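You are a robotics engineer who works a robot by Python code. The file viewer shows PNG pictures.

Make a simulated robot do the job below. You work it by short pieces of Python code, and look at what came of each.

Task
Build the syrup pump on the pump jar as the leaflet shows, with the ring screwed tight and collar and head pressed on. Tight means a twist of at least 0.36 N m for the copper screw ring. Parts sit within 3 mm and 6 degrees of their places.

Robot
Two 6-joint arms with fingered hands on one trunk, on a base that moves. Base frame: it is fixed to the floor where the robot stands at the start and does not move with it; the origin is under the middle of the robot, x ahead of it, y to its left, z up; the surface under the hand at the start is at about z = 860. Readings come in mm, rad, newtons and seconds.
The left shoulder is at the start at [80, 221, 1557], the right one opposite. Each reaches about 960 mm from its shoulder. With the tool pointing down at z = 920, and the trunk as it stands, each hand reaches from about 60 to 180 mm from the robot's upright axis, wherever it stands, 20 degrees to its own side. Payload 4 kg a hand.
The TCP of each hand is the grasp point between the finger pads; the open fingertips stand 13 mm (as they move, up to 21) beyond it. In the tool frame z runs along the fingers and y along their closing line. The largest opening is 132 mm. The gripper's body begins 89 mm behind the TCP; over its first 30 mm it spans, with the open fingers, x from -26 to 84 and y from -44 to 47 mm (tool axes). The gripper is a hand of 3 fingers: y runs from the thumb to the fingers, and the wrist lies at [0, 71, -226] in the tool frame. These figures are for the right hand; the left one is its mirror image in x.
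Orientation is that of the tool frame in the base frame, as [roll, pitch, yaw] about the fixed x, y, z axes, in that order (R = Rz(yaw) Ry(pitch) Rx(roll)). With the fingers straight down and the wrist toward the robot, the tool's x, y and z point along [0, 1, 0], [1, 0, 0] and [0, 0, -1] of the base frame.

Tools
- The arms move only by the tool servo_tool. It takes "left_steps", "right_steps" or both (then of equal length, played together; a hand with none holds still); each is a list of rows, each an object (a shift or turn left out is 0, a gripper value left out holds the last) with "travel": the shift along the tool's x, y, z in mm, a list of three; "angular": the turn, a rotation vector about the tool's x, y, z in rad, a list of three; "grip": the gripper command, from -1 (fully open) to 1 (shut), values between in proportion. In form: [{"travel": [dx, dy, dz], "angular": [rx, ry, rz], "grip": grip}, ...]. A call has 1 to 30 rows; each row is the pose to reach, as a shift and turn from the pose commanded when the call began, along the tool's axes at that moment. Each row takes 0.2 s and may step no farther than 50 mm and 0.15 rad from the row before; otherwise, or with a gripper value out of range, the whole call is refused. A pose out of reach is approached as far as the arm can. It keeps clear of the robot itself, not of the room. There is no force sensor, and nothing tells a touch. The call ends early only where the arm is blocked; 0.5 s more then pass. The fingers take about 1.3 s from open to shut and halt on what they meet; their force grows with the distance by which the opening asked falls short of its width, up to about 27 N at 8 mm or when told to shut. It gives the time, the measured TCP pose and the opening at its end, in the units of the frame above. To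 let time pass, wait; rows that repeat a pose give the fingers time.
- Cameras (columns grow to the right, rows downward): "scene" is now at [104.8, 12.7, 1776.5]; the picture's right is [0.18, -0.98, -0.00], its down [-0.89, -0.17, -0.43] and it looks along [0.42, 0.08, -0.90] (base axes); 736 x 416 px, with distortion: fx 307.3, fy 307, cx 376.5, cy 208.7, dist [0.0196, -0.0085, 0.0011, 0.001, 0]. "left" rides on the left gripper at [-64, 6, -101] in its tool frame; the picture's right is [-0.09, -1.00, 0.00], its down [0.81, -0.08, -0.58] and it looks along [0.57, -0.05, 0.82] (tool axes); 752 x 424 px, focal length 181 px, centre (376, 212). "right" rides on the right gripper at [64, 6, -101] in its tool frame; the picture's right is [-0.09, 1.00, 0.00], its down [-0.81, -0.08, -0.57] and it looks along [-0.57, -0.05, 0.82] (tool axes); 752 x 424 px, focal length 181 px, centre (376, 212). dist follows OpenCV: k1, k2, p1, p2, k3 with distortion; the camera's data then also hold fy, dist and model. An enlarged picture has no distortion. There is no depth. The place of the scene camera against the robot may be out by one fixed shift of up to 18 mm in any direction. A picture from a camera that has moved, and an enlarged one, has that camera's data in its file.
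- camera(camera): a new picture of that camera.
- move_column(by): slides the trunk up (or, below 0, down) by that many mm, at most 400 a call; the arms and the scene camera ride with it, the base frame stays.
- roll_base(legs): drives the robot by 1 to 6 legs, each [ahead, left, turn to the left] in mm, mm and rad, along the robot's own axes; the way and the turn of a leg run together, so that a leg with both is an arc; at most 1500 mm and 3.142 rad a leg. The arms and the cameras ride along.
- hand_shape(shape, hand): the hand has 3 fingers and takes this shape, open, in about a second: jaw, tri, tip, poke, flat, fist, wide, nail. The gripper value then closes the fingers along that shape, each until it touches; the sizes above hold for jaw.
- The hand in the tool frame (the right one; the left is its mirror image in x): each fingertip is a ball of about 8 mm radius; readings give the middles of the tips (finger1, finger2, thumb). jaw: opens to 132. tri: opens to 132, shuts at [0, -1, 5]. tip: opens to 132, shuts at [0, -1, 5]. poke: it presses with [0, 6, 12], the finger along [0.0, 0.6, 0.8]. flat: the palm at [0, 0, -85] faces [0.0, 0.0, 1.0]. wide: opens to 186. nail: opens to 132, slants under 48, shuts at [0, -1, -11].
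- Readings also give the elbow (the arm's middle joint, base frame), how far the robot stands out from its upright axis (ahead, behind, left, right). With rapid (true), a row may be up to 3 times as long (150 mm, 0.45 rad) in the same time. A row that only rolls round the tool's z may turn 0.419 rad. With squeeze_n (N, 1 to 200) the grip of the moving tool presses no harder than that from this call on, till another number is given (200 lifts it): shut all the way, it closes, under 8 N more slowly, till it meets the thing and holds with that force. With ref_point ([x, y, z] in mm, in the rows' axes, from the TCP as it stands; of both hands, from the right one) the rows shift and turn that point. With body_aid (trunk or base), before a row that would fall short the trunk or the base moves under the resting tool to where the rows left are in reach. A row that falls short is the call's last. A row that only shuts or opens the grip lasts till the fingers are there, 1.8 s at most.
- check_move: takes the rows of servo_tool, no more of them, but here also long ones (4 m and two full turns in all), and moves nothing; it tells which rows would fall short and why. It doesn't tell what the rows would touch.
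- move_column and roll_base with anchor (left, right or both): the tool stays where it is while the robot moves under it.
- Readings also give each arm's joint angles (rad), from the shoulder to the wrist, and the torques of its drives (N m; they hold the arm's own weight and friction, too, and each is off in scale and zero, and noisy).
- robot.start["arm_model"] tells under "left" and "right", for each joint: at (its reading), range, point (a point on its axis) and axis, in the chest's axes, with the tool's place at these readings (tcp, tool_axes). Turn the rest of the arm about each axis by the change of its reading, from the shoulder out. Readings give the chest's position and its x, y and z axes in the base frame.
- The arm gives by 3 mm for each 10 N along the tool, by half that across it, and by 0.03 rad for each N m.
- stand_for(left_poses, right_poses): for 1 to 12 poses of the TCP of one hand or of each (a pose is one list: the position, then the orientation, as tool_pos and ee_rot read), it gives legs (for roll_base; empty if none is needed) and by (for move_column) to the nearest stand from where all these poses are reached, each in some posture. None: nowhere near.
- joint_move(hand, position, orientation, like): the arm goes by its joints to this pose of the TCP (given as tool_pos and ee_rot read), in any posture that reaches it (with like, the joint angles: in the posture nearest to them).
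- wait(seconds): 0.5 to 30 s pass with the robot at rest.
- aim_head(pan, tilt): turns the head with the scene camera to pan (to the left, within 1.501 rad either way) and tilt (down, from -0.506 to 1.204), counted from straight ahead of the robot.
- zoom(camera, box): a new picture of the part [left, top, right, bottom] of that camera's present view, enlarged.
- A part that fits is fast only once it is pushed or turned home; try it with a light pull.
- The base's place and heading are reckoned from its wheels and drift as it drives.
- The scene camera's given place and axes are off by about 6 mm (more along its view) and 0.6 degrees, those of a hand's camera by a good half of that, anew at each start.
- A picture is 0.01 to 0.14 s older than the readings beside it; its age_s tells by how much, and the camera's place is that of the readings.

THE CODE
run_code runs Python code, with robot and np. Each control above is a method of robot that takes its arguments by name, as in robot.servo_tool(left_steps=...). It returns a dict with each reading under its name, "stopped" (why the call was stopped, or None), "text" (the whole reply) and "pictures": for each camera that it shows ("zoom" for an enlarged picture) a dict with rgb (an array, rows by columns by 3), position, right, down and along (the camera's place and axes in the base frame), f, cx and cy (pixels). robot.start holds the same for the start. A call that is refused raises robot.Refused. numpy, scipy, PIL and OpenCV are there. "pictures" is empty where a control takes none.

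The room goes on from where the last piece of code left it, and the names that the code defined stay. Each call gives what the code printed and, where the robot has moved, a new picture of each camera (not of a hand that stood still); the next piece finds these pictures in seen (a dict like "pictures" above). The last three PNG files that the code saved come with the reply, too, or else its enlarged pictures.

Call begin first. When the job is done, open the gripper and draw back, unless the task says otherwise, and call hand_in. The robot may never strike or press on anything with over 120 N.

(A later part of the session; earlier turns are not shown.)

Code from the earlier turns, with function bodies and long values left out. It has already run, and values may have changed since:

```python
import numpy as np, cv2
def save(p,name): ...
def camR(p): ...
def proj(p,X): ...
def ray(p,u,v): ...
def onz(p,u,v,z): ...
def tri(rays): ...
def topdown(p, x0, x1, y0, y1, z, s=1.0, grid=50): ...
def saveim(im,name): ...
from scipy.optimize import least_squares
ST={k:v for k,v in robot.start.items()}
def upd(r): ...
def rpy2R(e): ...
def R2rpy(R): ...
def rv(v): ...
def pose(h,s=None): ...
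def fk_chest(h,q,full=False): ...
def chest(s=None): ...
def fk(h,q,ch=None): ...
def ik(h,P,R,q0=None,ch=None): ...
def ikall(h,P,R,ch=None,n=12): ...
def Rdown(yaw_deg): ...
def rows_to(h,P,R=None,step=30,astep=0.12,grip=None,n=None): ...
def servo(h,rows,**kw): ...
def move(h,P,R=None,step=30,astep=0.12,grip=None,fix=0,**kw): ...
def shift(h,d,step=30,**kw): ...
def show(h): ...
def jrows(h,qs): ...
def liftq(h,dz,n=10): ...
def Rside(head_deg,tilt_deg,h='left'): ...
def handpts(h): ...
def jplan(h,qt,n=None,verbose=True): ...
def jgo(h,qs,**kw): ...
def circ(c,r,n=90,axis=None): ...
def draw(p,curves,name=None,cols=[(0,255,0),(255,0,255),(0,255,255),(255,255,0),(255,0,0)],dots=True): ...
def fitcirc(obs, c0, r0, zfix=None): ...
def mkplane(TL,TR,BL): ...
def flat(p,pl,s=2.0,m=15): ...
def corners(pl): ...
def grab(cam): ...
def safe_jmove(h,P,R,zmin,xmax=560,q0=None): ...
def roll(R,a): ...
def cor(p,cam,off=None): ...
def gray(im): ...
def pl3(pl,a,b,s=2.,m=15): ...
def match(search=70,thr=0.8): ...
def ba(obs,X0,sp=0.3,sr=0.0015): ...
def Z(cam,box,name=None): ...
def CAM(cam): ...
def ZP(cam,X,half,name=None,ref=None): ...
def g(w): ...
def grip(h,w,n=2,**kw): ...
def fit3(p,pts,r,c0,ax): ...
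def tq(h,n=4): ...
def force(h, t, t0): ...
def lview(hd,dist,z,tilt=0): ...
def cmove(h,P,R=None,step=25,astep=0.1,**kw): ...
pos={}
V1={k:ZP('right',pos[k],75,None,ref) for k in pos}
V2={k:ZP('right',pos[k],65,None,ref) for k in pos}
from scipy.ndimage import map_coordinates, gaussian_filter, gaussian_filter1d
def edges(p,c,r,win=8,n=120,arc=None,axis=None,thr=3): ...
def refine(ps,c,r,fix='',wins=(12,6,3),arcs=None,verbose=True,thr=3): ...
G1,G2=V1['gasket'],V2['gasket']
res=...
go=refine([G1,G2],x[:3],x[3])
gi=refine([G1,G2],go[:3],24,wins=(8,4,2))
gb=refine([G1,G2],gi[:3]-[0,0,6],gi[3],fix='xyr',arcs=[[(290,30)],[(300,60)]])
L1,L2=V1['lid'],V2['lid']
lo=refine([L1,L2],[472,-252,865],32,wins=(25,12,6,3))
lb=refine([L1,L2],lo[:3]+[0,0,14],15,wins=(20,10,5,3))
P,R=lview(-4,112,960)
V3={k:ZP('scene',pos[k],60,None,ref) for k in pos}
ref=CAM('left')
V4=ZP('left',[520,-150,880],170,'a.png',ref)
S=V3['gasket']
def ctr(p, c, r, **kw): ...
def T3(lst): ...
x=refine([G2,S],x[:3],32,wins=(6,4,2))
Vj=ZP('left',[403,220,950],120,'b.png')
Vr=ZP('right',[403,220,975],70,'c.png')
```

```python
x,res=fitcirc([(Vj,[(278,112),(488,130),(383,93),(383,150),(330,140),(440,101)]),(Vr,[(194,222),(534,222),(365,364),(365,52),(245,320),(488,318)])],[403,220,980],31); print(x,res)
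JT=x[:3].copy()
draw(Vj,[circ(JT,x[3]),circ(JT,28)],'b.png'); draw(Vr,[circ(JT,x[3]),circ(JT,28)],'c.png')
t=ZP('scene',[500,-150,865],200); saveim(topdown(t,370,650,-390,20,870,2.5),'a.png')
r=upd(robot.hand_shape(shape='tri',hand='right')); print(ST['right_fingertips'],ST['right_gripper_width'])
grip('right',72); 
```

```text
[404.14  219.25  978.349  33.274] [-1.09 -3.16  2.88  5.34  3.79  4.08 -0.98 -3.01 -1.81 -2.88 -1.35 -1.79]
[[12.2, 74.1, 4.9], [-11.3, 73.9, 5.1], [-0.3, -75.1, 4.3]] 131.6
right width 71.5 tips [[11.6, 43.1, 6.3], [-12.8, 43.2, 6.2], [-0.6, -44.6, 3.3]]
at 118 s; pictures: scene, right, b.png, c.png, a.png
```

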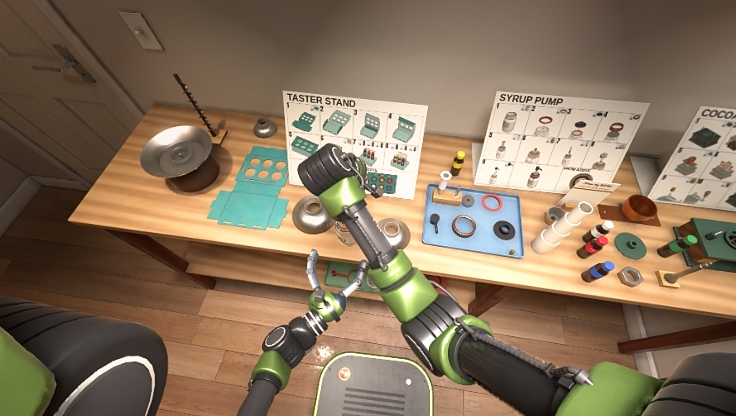

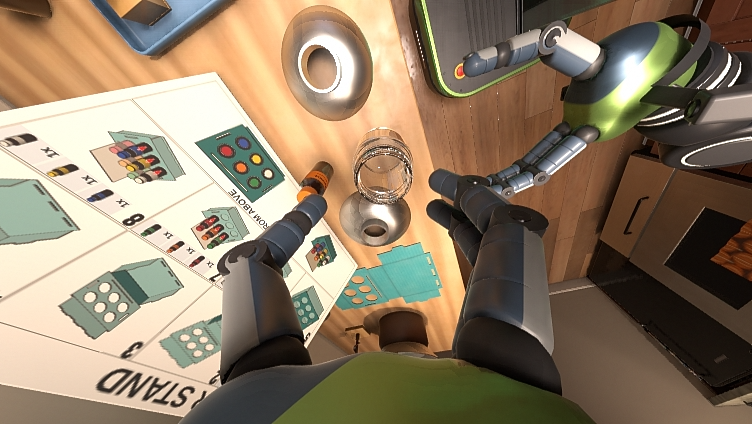

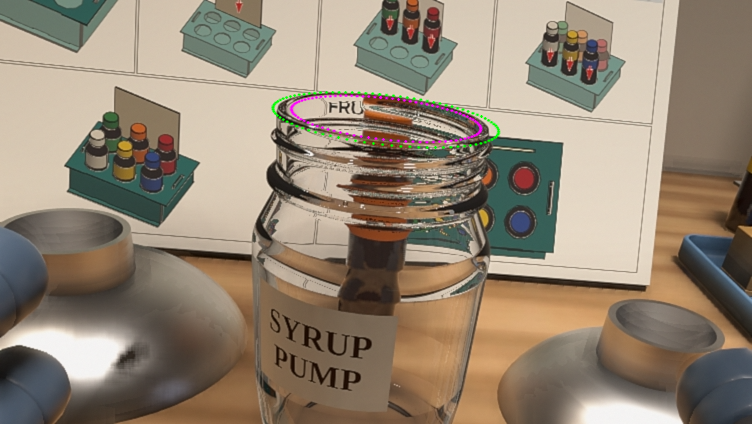

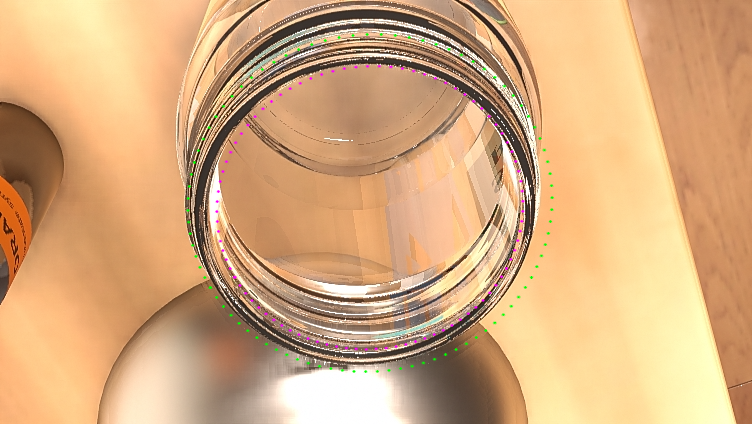

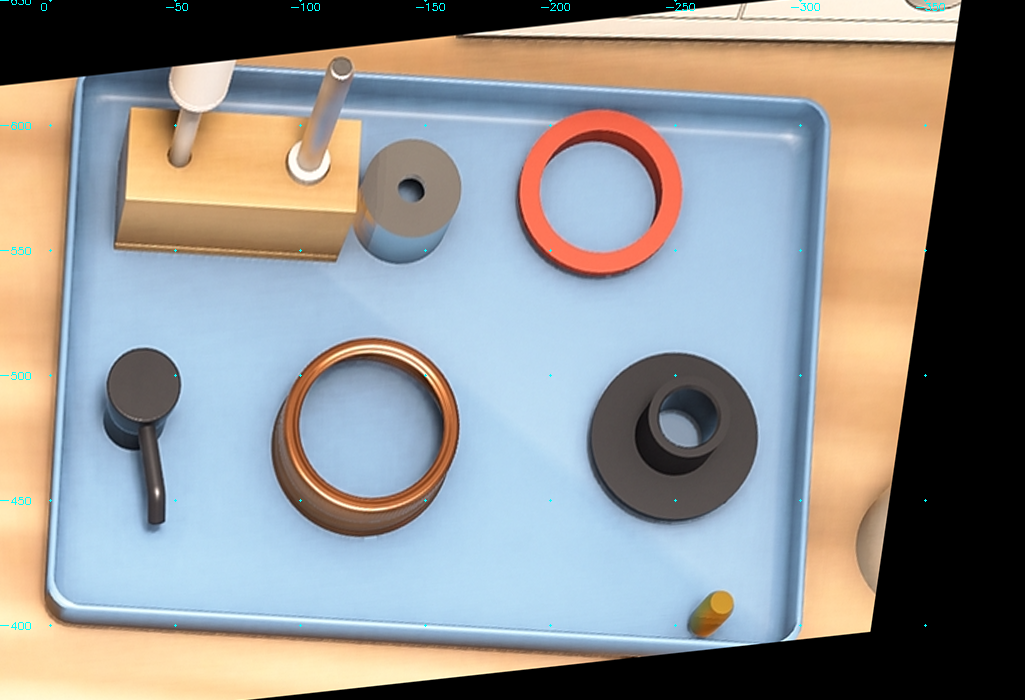

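```python
r=upd(robot.hand_shape(shape='jaw',hand='right')); grip('right',71)
def toolview(p,h,plane='yz',s=3.0,x=0,lim=(-95,95,-130,30)):
    P,R=pose(h); a,b=np.meshgrid(np.arange(lim[0],lim[1],1/s),np.arange(lim[2],lim[3],1/s))
    L=np.c_[np.full(a.size,x),a.ravel(),b.ravel()] if plane=='yz' else np.c_[a.ravel(),np.full(a.size,x),b.ravel()]
    uv=proj(p,P+L@R.T).astype(np.float32)-.5
    im=cv2.remap(np.ascontiguousarray(p['rgb']).astype(np.uint8),uv[:,0].reshape(a.shape),uv[:,1].reshape(a.shape),cv2.INTER_CUBIC)
    for u in range(int(np.ceil(lim[0]/10))*10,lim[1],10):
        for v in range(int(np.ceil(lim[2]/10))*10,lim[3],10):
            cv2.circle(im,(int((u-lim[0])*s),int((v-lim[2])*s)),2 if u==0 or v==0 else 1,(0,255,255) if u and v else (255,0,0),-1)
    return im
ims=[]
for w in (71,40,14):
    grip('left',w); p,R=pose('left'); z=ZP('scene',p+R@[0,0,-50],150); ims.append(toolview(z,'left',x=-6,s=2.6))
saveim(np.concatenate(ims,1),'a.png'); grip('left',114)
```

```text
right width 69.6 tips [[12.5, 42.9, 4.9], [-12.2, 43.4, 4.2], [0.0, -44.5, 4.5]]
left width 69.9 tips [[-12.6, 42.9, 5.1], [12.1, 42.9, 4.8], [0.5, -44.2, 4.4]]
left width 40.6 tips [[-10.5, 27.5, 4.5], [12.2, 28.5, 4.7], [0.3, -29.1, 4.1]]
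left width 12.5 tips [[-12.2, 13.6, 5.4], [12.3, 14.4, 5.5], [-0.3, -14.4, 3.8]]
left width 112.8 tips [[-12.4, 65.2, 5.1], [11.9, 64.7, 4.4], [-0.3, -65.5, 3.7]]
at 126 s; pictures: scene, a.png
```

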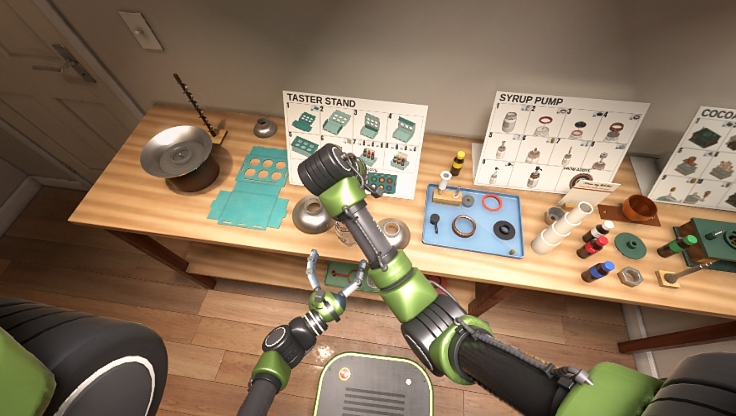

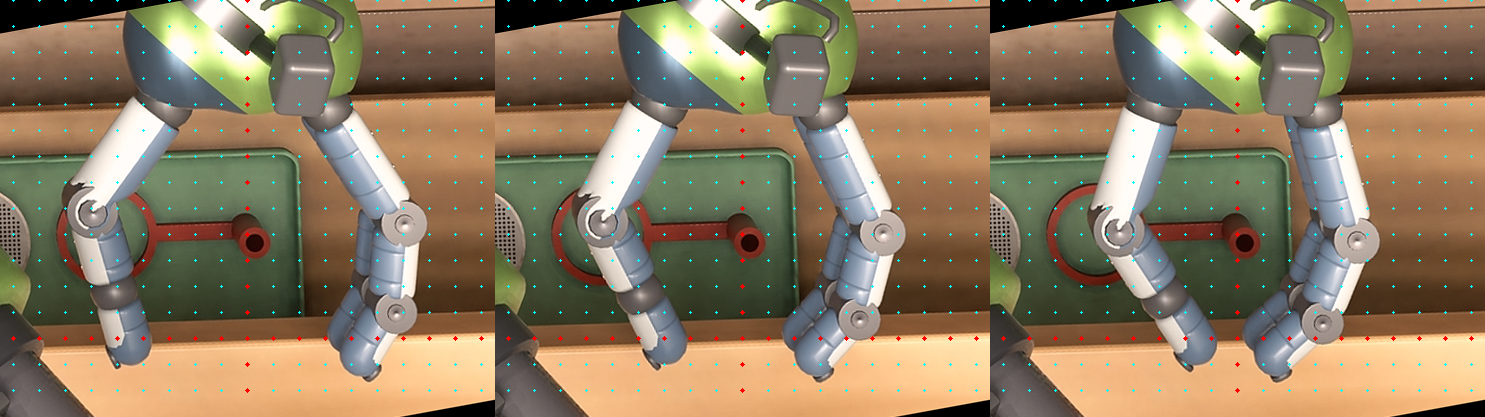

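```python
print(ik('right',np.array([574,-221,877.]),Rdown(125)))
cmove('right',[450,-80,1050],Rdown(130),step=30)
cmove('right',[520,-215,1010],Rdown(125),step=25)
grip('right',0,n=3,squeeze_n=5)
cmove('right',[574,-221,905],Rdown(125),step=15); show('right')
def gasket_fit(p,c):
    x=refine([p],c,24.65,fix='zr',wins=(25,12,6,3)); return x
a=ZP('right',[574,-221,869],60); x=refine([a],[574,-221,869],32.7,fix='zr',wins=(20,10,5,3))
P,R=pose('right'); print('in tool',R.T@(x[:3]-P))
draw(a,[circ(x[:3],32.7),circ(x[:3],24.65)],'a.png');
```

```text
(array([ 0.078,  0.533,  0.   ,  0.885, -0.619, -1.024, -2.037]), np.float64(0.00010432650428597823))
right width 0.0 tips [[11.2, 3.3, 5.2], [-11.5, 2.9, 5.4], [0.3, -5.8, 2.4]]
right pos [ 574.5 -221.3  907.3] rpy [-3.141  0.001 -2.535] w 0.0 q [0.077, 0.497, 0.0, 1.037, -0.588, -1.119, -2.103] tq [1.03, 17.07, 0.74, 6.68, -0.19, 0.03, 0.28]
  c [ 574.46 -219.61  869.  ] r 32.7 n [88] med 0.029
in tool [-0.896  1.431 38.3  ]
at 137 s; pictures: scene, right, a.png
```

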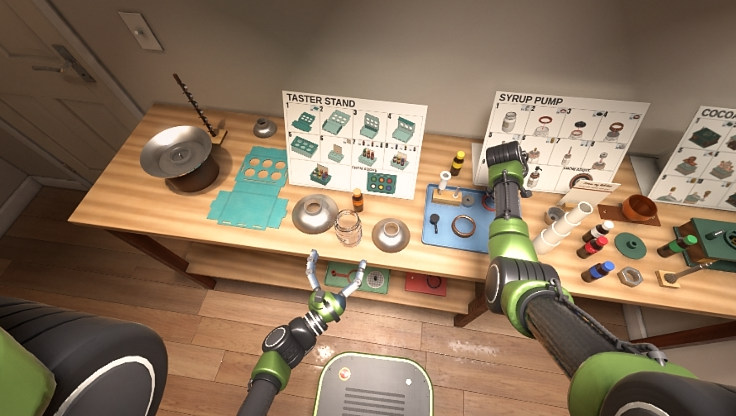

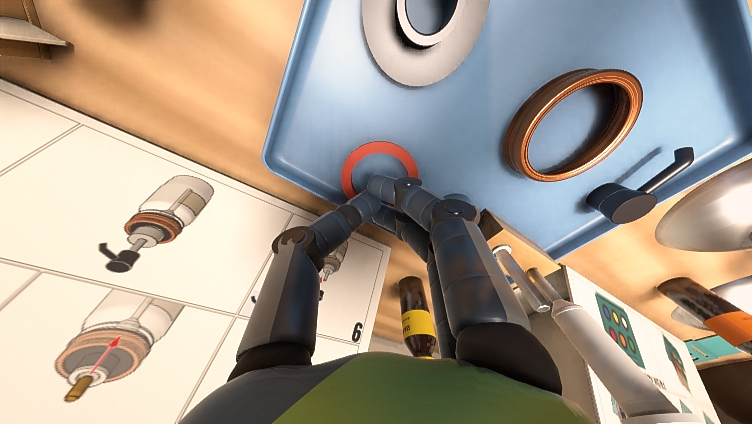

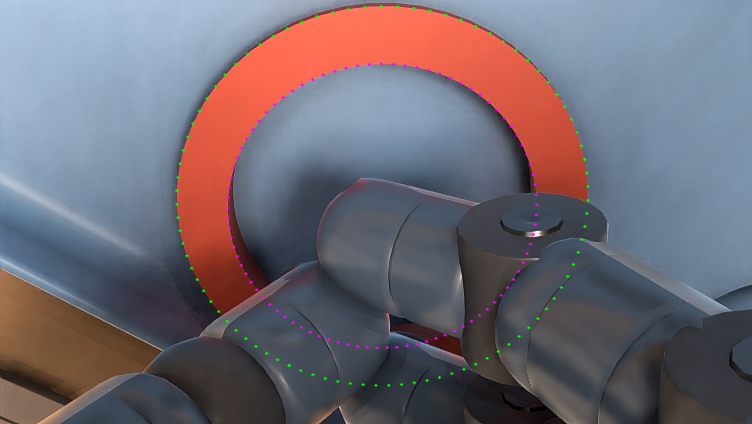

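```python
def tq(h,n=3):
    T=[ST[h+'_joint torques']]
    for i in range(n-1):
        upd(robot.wait(seconds=0.5)); T.append(ST[h+'_joint torques'])
    return np.mean(T,0)
def probe(h,stepmm,n,Fthr=2.0,t0=None,nt=2,d=(0,0,-1)):
    d=np.array(d,float); t0=tq(h,4) if t0 is None else t0
    for i in range(n):
        r=shift(h,d*stepmm,step=stepmm+1); F=force(h,tq(h,nt),t0); print('  %.1f'%((i+1)*stepmm),ST[h+'_tool_pos'],F.round(1))
        if -F@d>Fthr or r['stopped']: return (i+1)*stepmm,F
    return None,F
shift('right',[0,1,-26],step=6); show('right')
probe('right',1.0,9)
```

```text
right pos [ 573.8 -220.6  880.8] rpy [-3.141  0.001 -2.535] w 0.0 q [0.077, 0.517, 0.0, 0.927, -0.616, -1.044, -2.046] tq [0.61, 17.87, 0.66, 5.76, -0.21, 0.02, 0.3]
  1.0 [574.7, -222.6, 879.1] [-0.7  0.4  0.8]
  2.0 [574.3, -221.7, 877.7] [-0.5  0.2  1.5]
  3.0 [574.3, -221.8, 877.7] [-0.4  0.8  2.7]
at 146 s; pictures: scene, right
```

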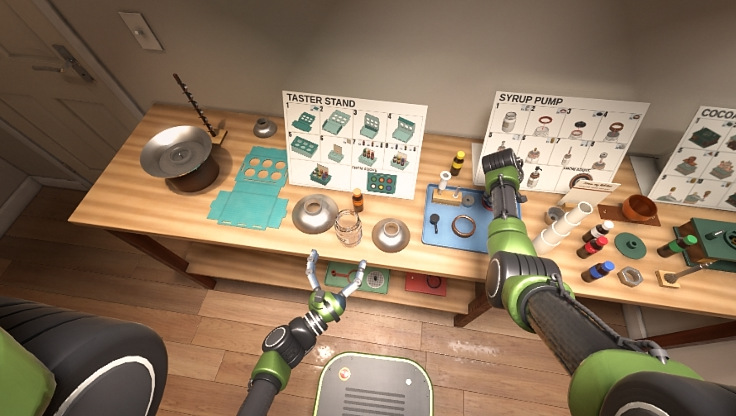

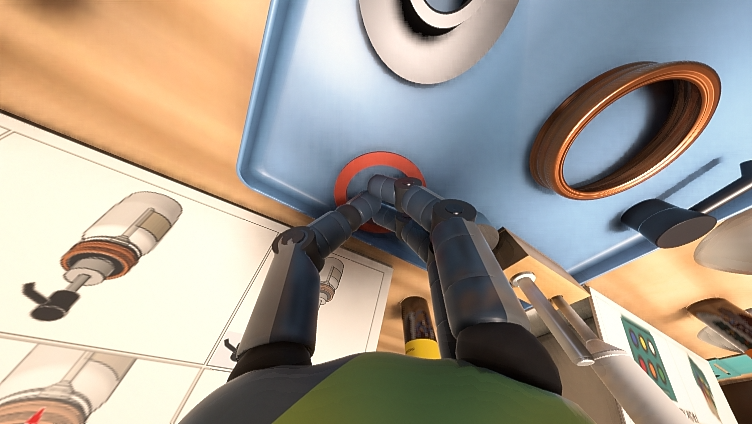

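```python
print(probe('right',1.0,3,2.5)); print(ST['right_fingertips'])
a=ZP('right',[574,-221,869],60,'a.png'); x=refine([a],[574,-221,869],32.7,fix='r',wins=(20,10,5,3))
P,R=pose('right'); print('in tool',R.T@(x[:3]-P))
ZP('left',[574,-221,875],80,'b.png');
```

```text
1.0 [574.1, -221.8, 877.6] [1.2 0.1 2.2]
  2.0 [574.2, -221.9, 877.6] [-0.7  0.   3.1]
(2.0, array([-0.743,  0.037,  3.07 ]))
[[11.2, 3.3, 5.2], [-11.5, 2.9, 5.4], [0.3, -5.8, 2.4]]
  c [ 573.06 -220.75  868.96] r 32.7 n [86] med 0.03
in tool [0.308 1.631 8.632]
at 150 s; pictures: scene, a.png, b.png
```

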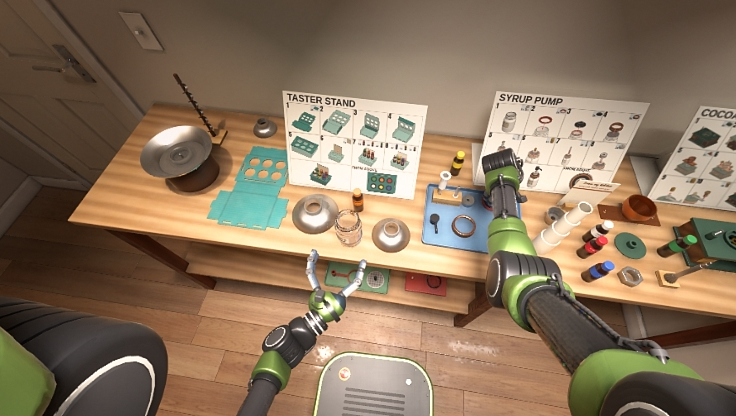

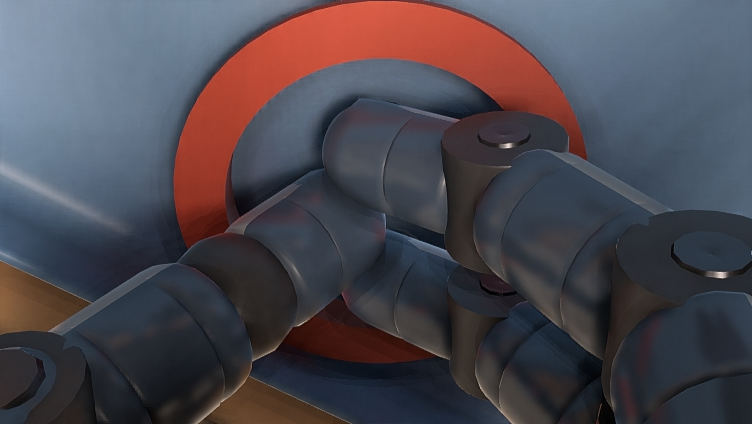

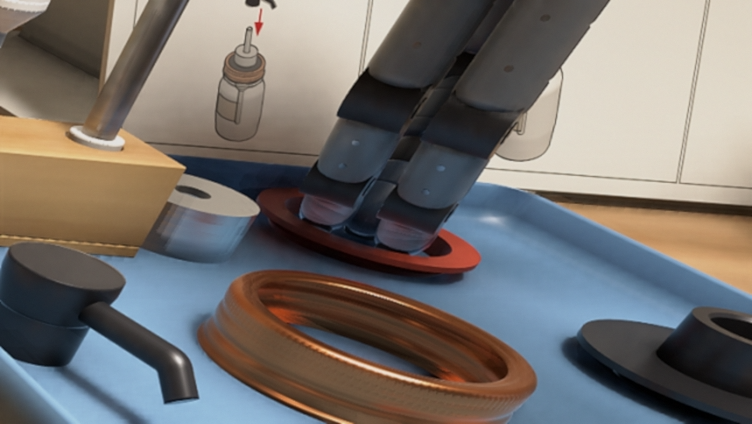

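```python
t0=tq('right'); shift('right',[0,0,4.2],step=2); print(force('right',tq('right'),t0)); show('right')
shift('right',[-26,-3,0],step=3); show('right')
shift('right',[4,0,0],step=2); shift('right',[0,0,30],step=6)
grip('right',76); show('right')
a=ZP('right',[555,-223,869],60); x=refine([a],[555,-223,869],32.7,fix='zr',wins=(40,20,10,5,3))
P,R=pose('right'); print('in tool',R.T@(x[:3]-P))
draw(a,[circ(x[:3],32.7),circ(x[:3],24.65)],'a.png');
```

```text
[ 1.203 -0.512 -6.272]
right pos [ 575.6 -220.9  880.6] rpy [-3.139  0.001 -2.534] w 0.0 q [0.075, 0.522, 0.0, 0.916, -0.62, -1.04, -2.04] tq [0.96, 17.28, 0.4, 6.21, -0.15, -0.03, 0.29]
right pos [ 547.7 -224.9  880.5] rpy [-3.141  0.001 -2.534] w 0.0 q [0.086, 0.426, 0.0, 1.07, -0.597, -1.082, -2.087] tq [0.68, 16.29, 0.45, 6.95, -0.15, -0.13, 0.31]
right width 74.5 tips [[11.8, 45.2, 4.4], [-12.1, 45.5, 4.4], [0.5, -47.3, 4.1]]
right pos [ 552.6 -224.1  909.6] rpy [-3.139  0.001 -2.534] w 74.5 q [0.086, 0.426, 0.0, 1.157, -0.574, -1.155, -2.142] tq [0.77, 15.89, -0.06, 7.23, -0.14, -0.03, 0.27]
  c [ 556.29 -223.98  869.  ] r 32.7 n [120] med 0.11
in tool [-3.058 -1.9   40.608]
at 161 s; pictures: scene, right, a.png
```

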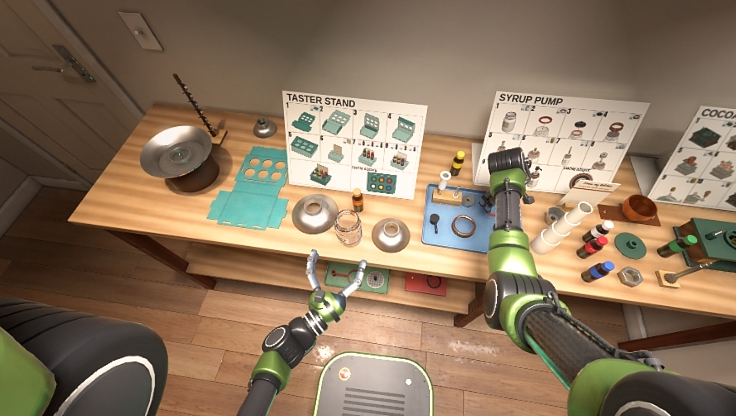

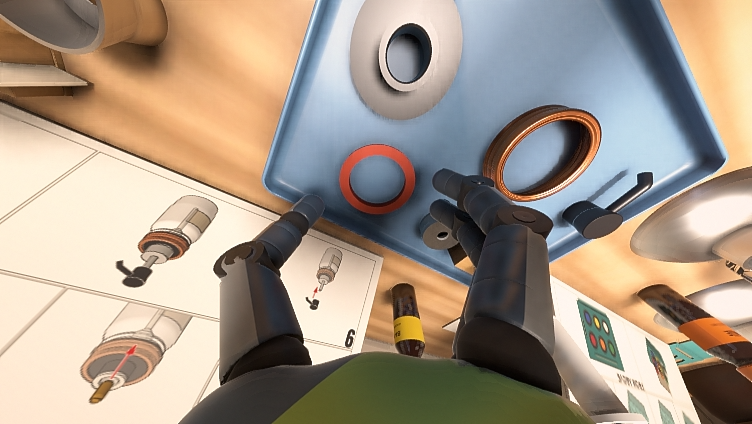

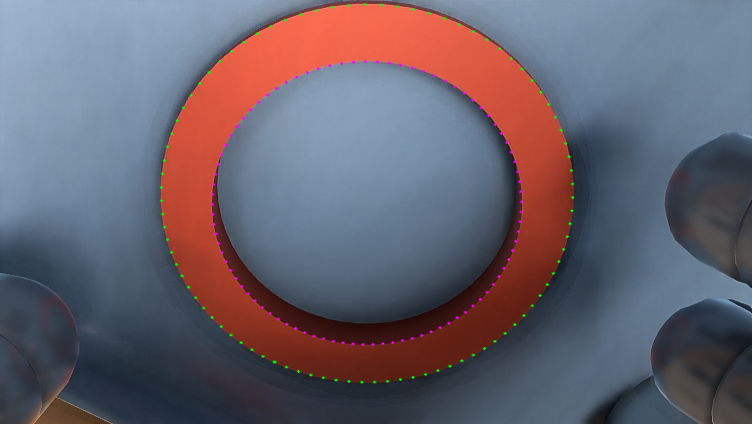

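```python
def rel(h,d,w=(0,0,0),step=5,astep=0.08,**kw):
    d=np.array(d,float); w=np.array(w,float); n=max(1,int(np.ceil(max(np.linalg.norm(d)/step,np.linalg.norm(w)/astep))))
    return servo(h,[{'travel':(d*i/n).tolist(),'angular':(w*i/n).tolist()} for i in range(1,n+1)],**kw)
rel('right',[-3.0,-1.9,0]); rel('right',[0,0,29]); show('right')
print(probe('right',1.0,8,2.2))
a=ZP('right',[556,-224,869],60); x=refine([a],[556,-224,869],32.7,fix='r',wins=(20,10,5,3))
P,R=pose('right'); print('in tool',R.T@(x[:3]-P))
draw(a,[circ(x[:3],32.7),circ(x[:3],24.65)],'a.png');
ZP('left',[556,-224,875],80,'b.png');
```

```text
right pos [ 555.8 -223.   882.2] rpy [-3.141  0.001 -2.534] w 74.5 q [0.086, 0.452, 0.0, 1.033, -0.6, -1.075, -2.08] tq [0.82, 15.71, 0.52, 6.77, -0.15, 0.0, 0.34]
  1.0 [556.3, -224.4, 880.1] [-0.   0.2 -0.1]
  2.0 [556.3, -224.1, 878.7] [-0.4  0.4  0.3]
  3.0 [554.2, -224.8, 877.9] [0.3 0.4 2.4]
(3.0, array([0.345, 0.403, 2.38 ]))
  c [ 555.34 -223.58  870.12] r 32.7 n [120] med 0.001
in tool [-1.621  0.361  7.778]
at 168 s; pictures: scene, right, a.png, b.png
```

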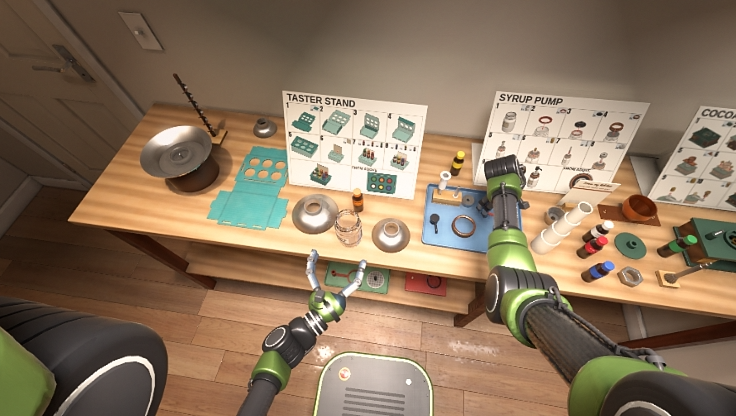

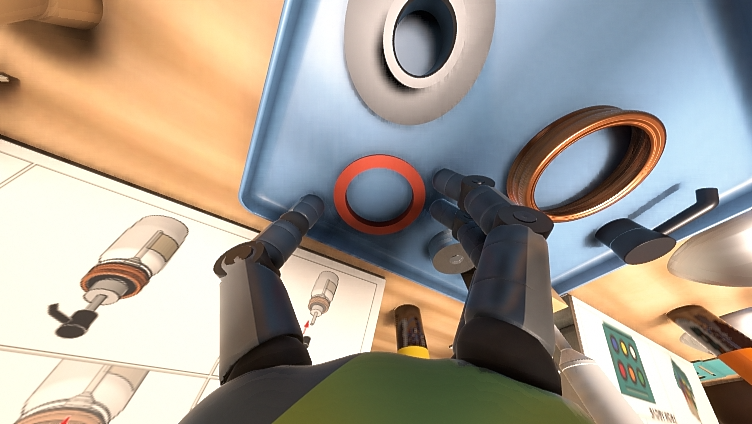

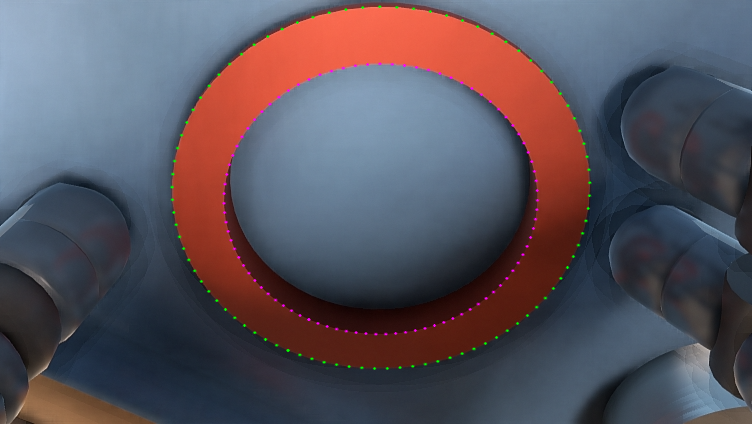

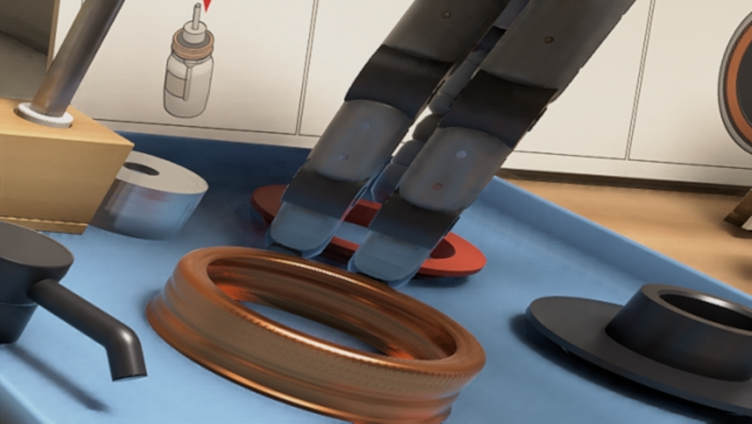

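```python
rel('right',[-1.0,0,-0.8])
grip('right',0,n=3,squeeze_n=5)
def intool(h,c,r,half=60,fix='r',wins=(20,10,5,3),name=None,extra=[],arcs=None):
    P,R=pose(h); X=P+R@np.array(c,float); a=ZP(h,X,half); x=refine([a],X,r,fix=fix,wins=wins,verbose=False,arcs=arcs)
    t=R.T@(x[:3]-P); print('in tool',t.round(2),'r',x[3].round(2),'base',x[:3].round(2))
    draw(a,[circ(x[:3],x[3])]+[circ(x[:3]+[0,0,dz],rr) for rr,dz in extra],name or 'a.png'); return t,x,a
t,x,a=intool('right',[0,0,8],32.7,name='b.png',extra=[(24.65,0)])
rel('right',[0,0,-16],step=3); print(ST['right_gripper_width'])
t,x,a=intool('right',t,32.7,extra=[(24.65,0)])
ZP('left',[556,-224,885],80,'c.png');
```

```text
right width 57.2 tips [[11.8, 37.7, 5.5], [-12.3, 39.1, 5.4], [0.5, -35.6, 3.3]]
in tool [-0.49  1.39  9.36] r 32.7 base [ 555.44 -223.61  869.54]
34.0
in tool [2.57 2.08 2.67] r 32.7 base [ 552.11 -225.27  890.32]
at 173 s; pictures: scene, right, b.png, a.png, c.png
```

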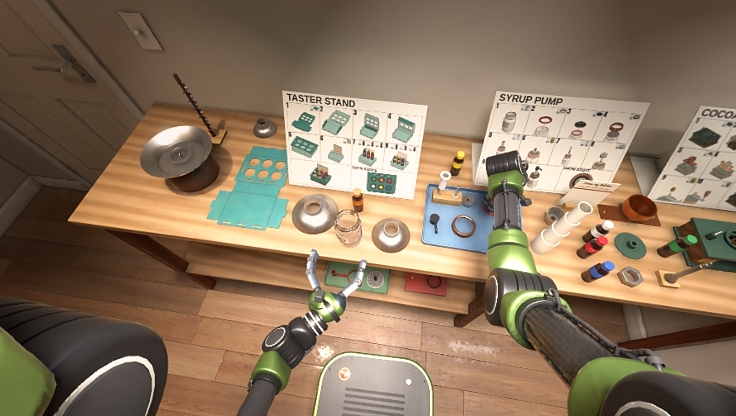

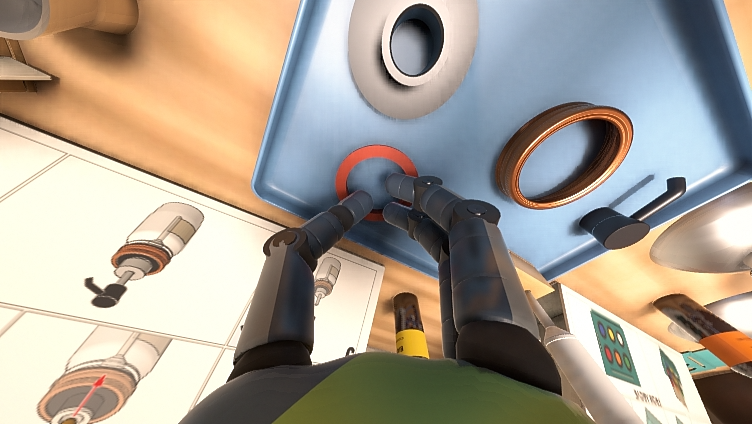

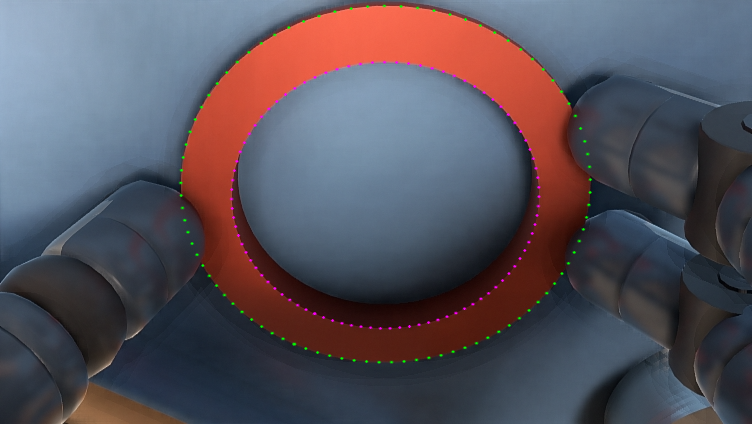

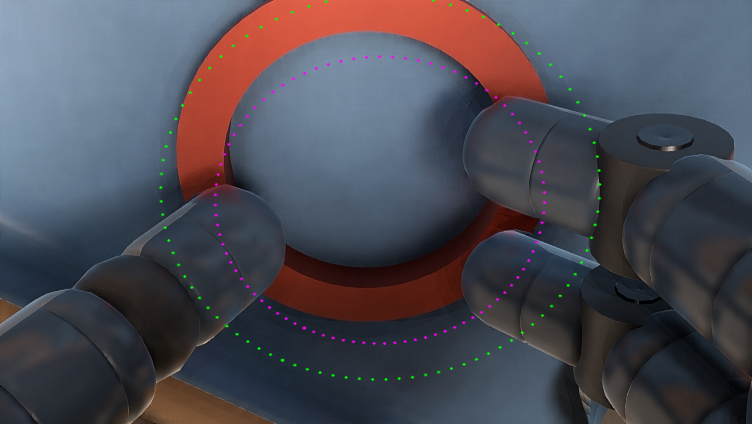

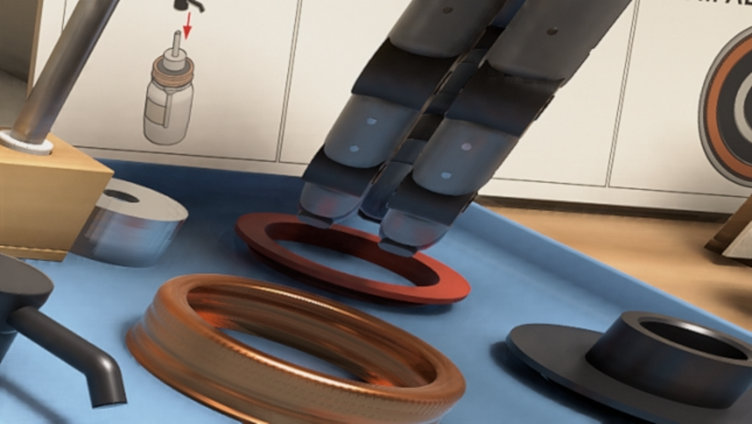

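```python
rel('right',[0,0,-25],step=6); grip('right',60)
rows=[]
for shp,ws in (('nail',(66,45,25,8)),('tip',(40,12)),('wide',(66,)),('tri',(12,))):
    upd(robot.hand_shape(shape=shp,hand='left'))
    for w in ws:
        print(shp,w,end=' ')
        if shp=='wide': servo('left',[{'grip':1-w/93.}]*2); print(ST['left_gripper_width'],ST['left_fingertips'])
        else: grip('left',w)
        p,R=pose('left'); z=ZP('scene',p+R@[0,0,-20],100); rows.append(toolview(z,'left',x=0,s=2.6,lim=(-75,75,-70,30)))
saveim(np.concatenate([np.concatenate(rows[:4],1),np.concatenate(rows[4:],1)],0),'a.png')
upd(robot.hand_shape(shape='jaw',hand='left'));
```

```text
right width 59.9 tips [[12.4, 38.2, 5.5], [-12.0, 37.6, 5.1], [-0.2, -39.1, 3.5]]
nail 66 left width 66.3 tips [[-12.2, 37.9, 2.1], [12.1, 37.4, 2.4], [-0.4, -36.5, 1.7]]
nail 45 left width 45.4 tips [[-11.4, 30.2, -10.6], [11.5, 30.4, -11.4], [-0.3, -31.6, -11.5]]
nail 25 left width 24.5 tips [[-12.1, 19.8, -10.4], [11.3, 20.0, -11.5], [0.5, -21.0, -12.4]]
nail 8 left width 8.8 tips [[-12.6, 13.2, -10.8], [12.0, 12.1, -10.2], [-0.5, -13.4, -11.9]]
tip 40 left width 39.8 tips [[-12.3, 26.6, 5.6], [12.5, 26.8, 4.8], [0.4, -28.8, 4.8]]
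tip 12 left width 13.3 tips [[-11.6, 13.5, 5.1], [12.0, 13.8, 5.7], [-0.7, -14.9, 3.9]]
wide 66 64.7 [[-11.9, 41.1, 5.1], [12.1, 40.4, 4.6], [0.0, -42.1, 4.1]]
tri 12 left width 11.2 tips [[-12.4, 13.7, 4.5], [11.6, 14.0, 5.1], [0.3, -14.4, 3.9]]
at 196 s; pictures: scene, right, left, a.png
```

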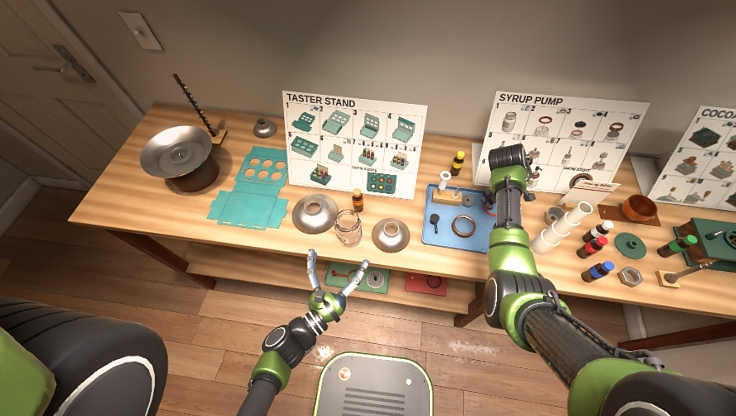

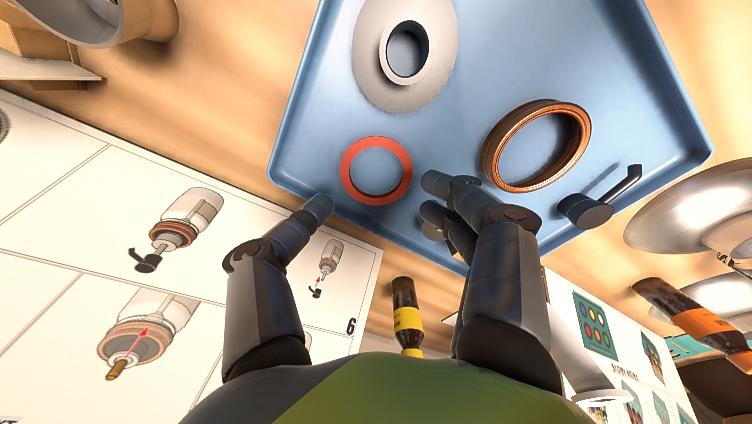

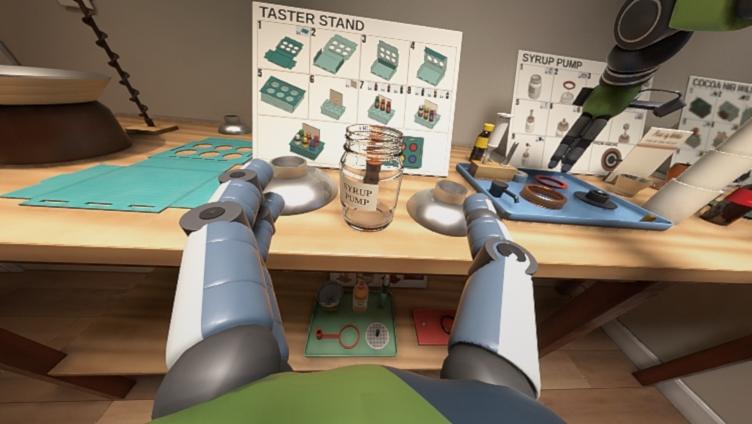

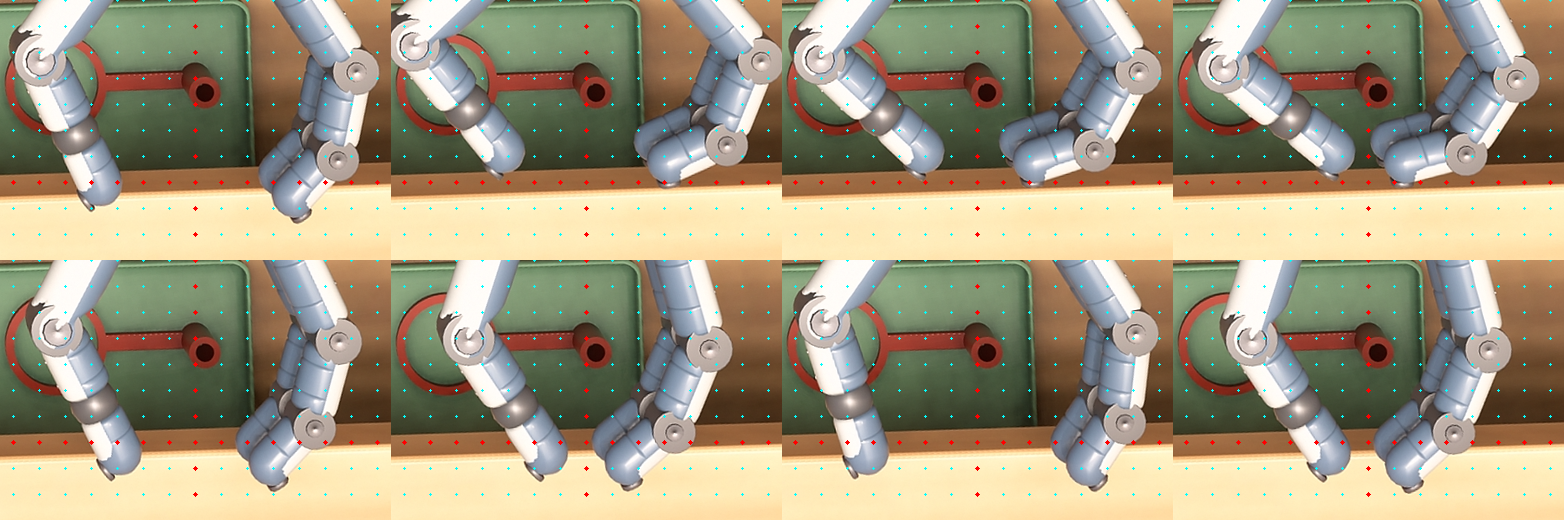

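```python
grip('right',72)
P,R=pose('right'); t,x,a=intool('right',R.T@(np.array([555.5,-223.7,869])-P),32.7,fix='zr')
rel('right',[t[0],t[1]+0.3,t[2]-13]); rel('right',[0,0,0],[-0.04,0,0]); show('right')
print(probe('right',1.0,9,2.5))
t,x,a=intool('right',[0,0,7],32.7,name='b.png',extra=[(24.65,0)]); print(ST['right_fingertips'])
ZP('left',[556,-224,875],80,'c.png');
```

```text
right width 71.1 tips [[11.9, 43.3, 4.9], [-12.2, 43.6, 5.5], [-0.2, -45.6, 3.5]]
in tool [ 1.66 -0.92 49.11] r 32.7 base [ 555.65 -225.42  869.  ]
right pos [ 556.1 -225.3  882.9] rpy [ 3.106 -0.001 -2.528] w 71.1 q [0.098, 0.464, 0.0, 1.025, -0.555, -1.086, -2.121] tq [0.88, 16.35, 0.82, 6.57, 0.02, 0.06, 0.23]
  1.0 [555.2, -225.7, 881.4] [-0.4  0.3  0.6]
  2.0 [555.5, -226.5, 881.2] [-0.3  0.2  0.5]
  3.0 [554.4, -224.3, 880.1] [ 0.2  0.1 -0.3]
  4.0 [554.4, -224.5, 879.6] [-0.4  0.2  1.2]
  5.0 [554.9, -225.3, 879.7] [-0.3  0.7  2.5]
(5.0, array([-0.328,  0.725,  2.549]))
in tool [-1.12 -0.21 10.32] r 32.7 base [ 555.73 -224.56  869.37]
[[11.9, 43.3, 4.9], [-12.2, 43.6, 5.5], [-0.2, -45.6, 3.5]]
at 206 s; pictures: scene, right, a.png, b.png, c.png
```

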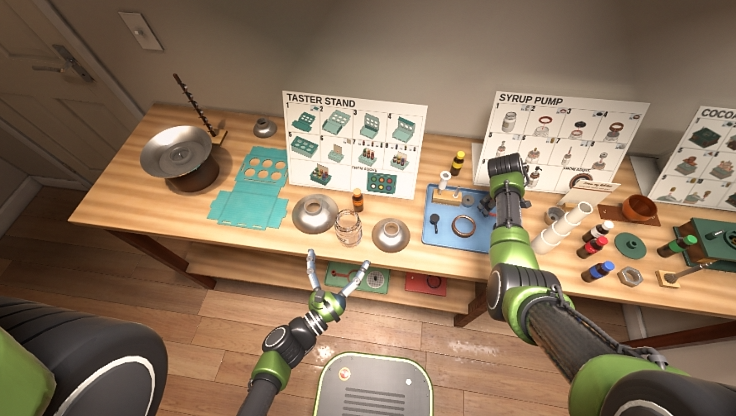

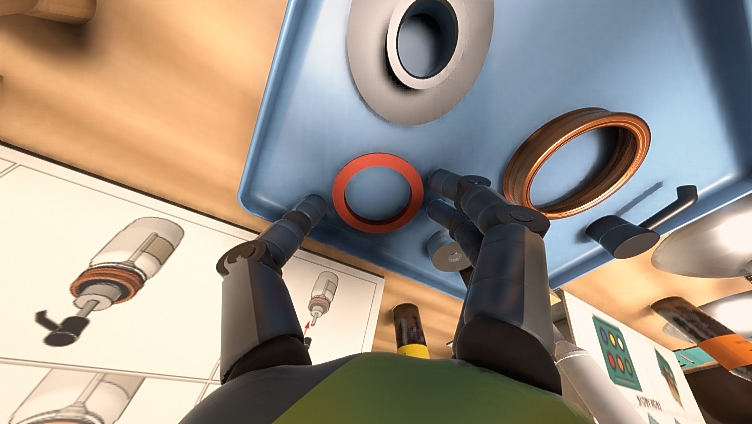

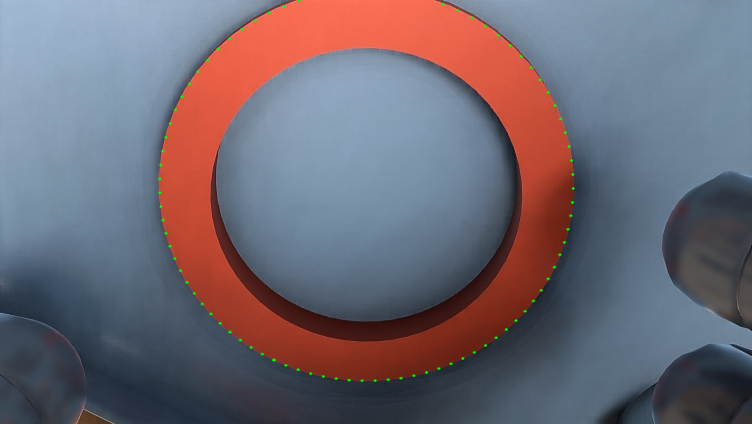

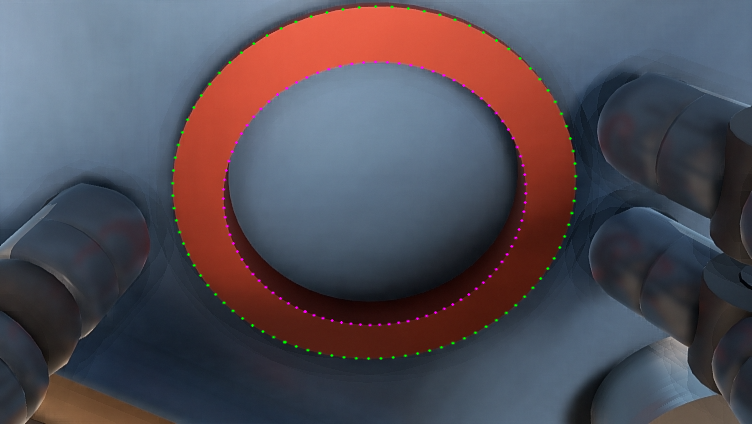

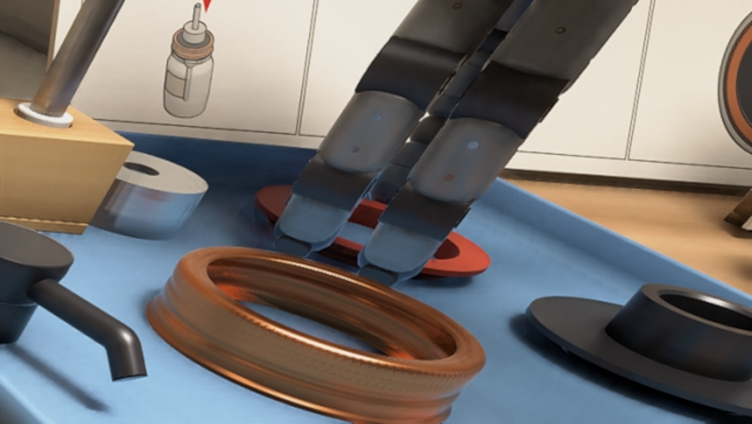

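```python
rel('right',[0,0,-35],step=6)
upd(robot.hand_shape(shape='nail',hand='right')); grip('right',20)
GC=np.array([555.7,-224.6,869]); yv=Rdown(123)[:,1]
cmove('right',GC+yv*28+[0,0,15],Rdown(123),step=8); show('right')
t,x,a=intool('right',[0,-28,15],32.7,fix='zr',extra=[(24.65,0)])
```

```text
right width 20.6 tips [[12.1, 17.8, -11.0], [-11.9, 17.8, -10.9], [-0.3, -19.1, -12.8]]
right pos [ 540.4 -201.1  883.7] rpy [ 3.137  0.002 -2.568] w 20.2 q [0.044, 0.4, 0.0, 1.122, -0.606, -1.147, -2.039] tq [0.72, 14.99, 0.52, 6.66, -0.1, -0.1, 0.26]
in tool [ -1.17 -29.25  15.  ] r 32.7 base [ 557.25 -224.96  868.57]
at 214 s; pictures: scene, right, a.png
```

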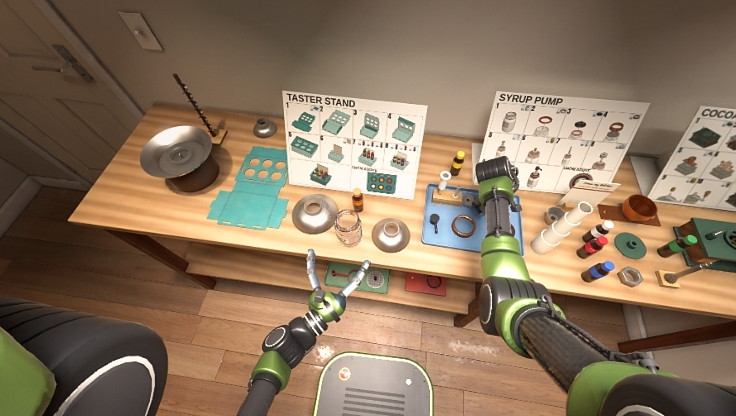

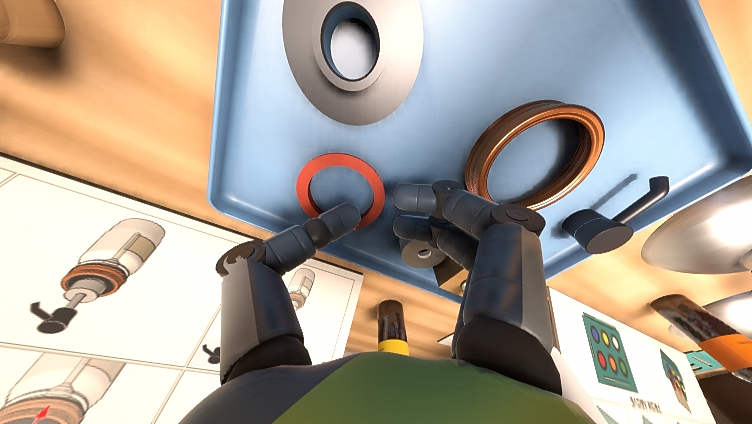

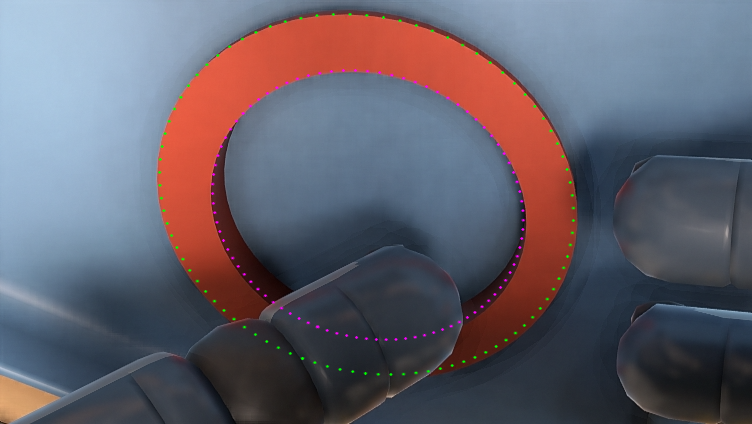

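```python
rel('right',[-1.1,-0.8,15],step=4); show('right')
print(probe('right',1.0,12,2.2))
t,x,a=intool('right',[0,-28,-6],32.7,extra=[(24.65,0)]); print(ST['right_fingertips'])
ZP('left',[545,-205,872],80,'c.png');
```

```text
right pos [ 542.  -202.7  867.9] rpy [ 3.137  0.002 -2.568] w 20.2 q [0.045, 0.414, 0.0, 1.054, -0.621, -1.103, -2.005] tq [0.54, 16.37, 0.18, 6.25, -0.21, -0.05, 0.25]
  1.0 [541.8, -202.1, 867.3] [ 0.  -0.1 -0.1]
  2.0 [541.9, -202.2, 867.4] [ 0.5 -0.3 -0.8]
  3.0 [542.1, -201.6, 866.1] [ 0.2 -0.  -0.3]
  4.0 [541.6, -203.0, 864.9] [-0.1  0.1 -0.2]
  5.0 [540.6, -202.5, 863.4] [0.  0.2 0.2]
  6.0 [542.5, -202.5, 863.0] [ 0.3 -0.6  1.7]
  7.0 [542.5, -202.4, 862.8] [ 0.1 -1.6  3.6]
(7.0, array([ 0.088, -1.624,  3.597]))
in tool [  0.98 -25.73  -6.53] r 32.7 base [ 555.65 -224.56  869.26]
[[12.1, 17.8, -11.0], [-11.9, 17.8, -10.9], [-0.3, -19.1, -12.8]]
at 223 s; pictures: scene, right, a.png, c.png
```

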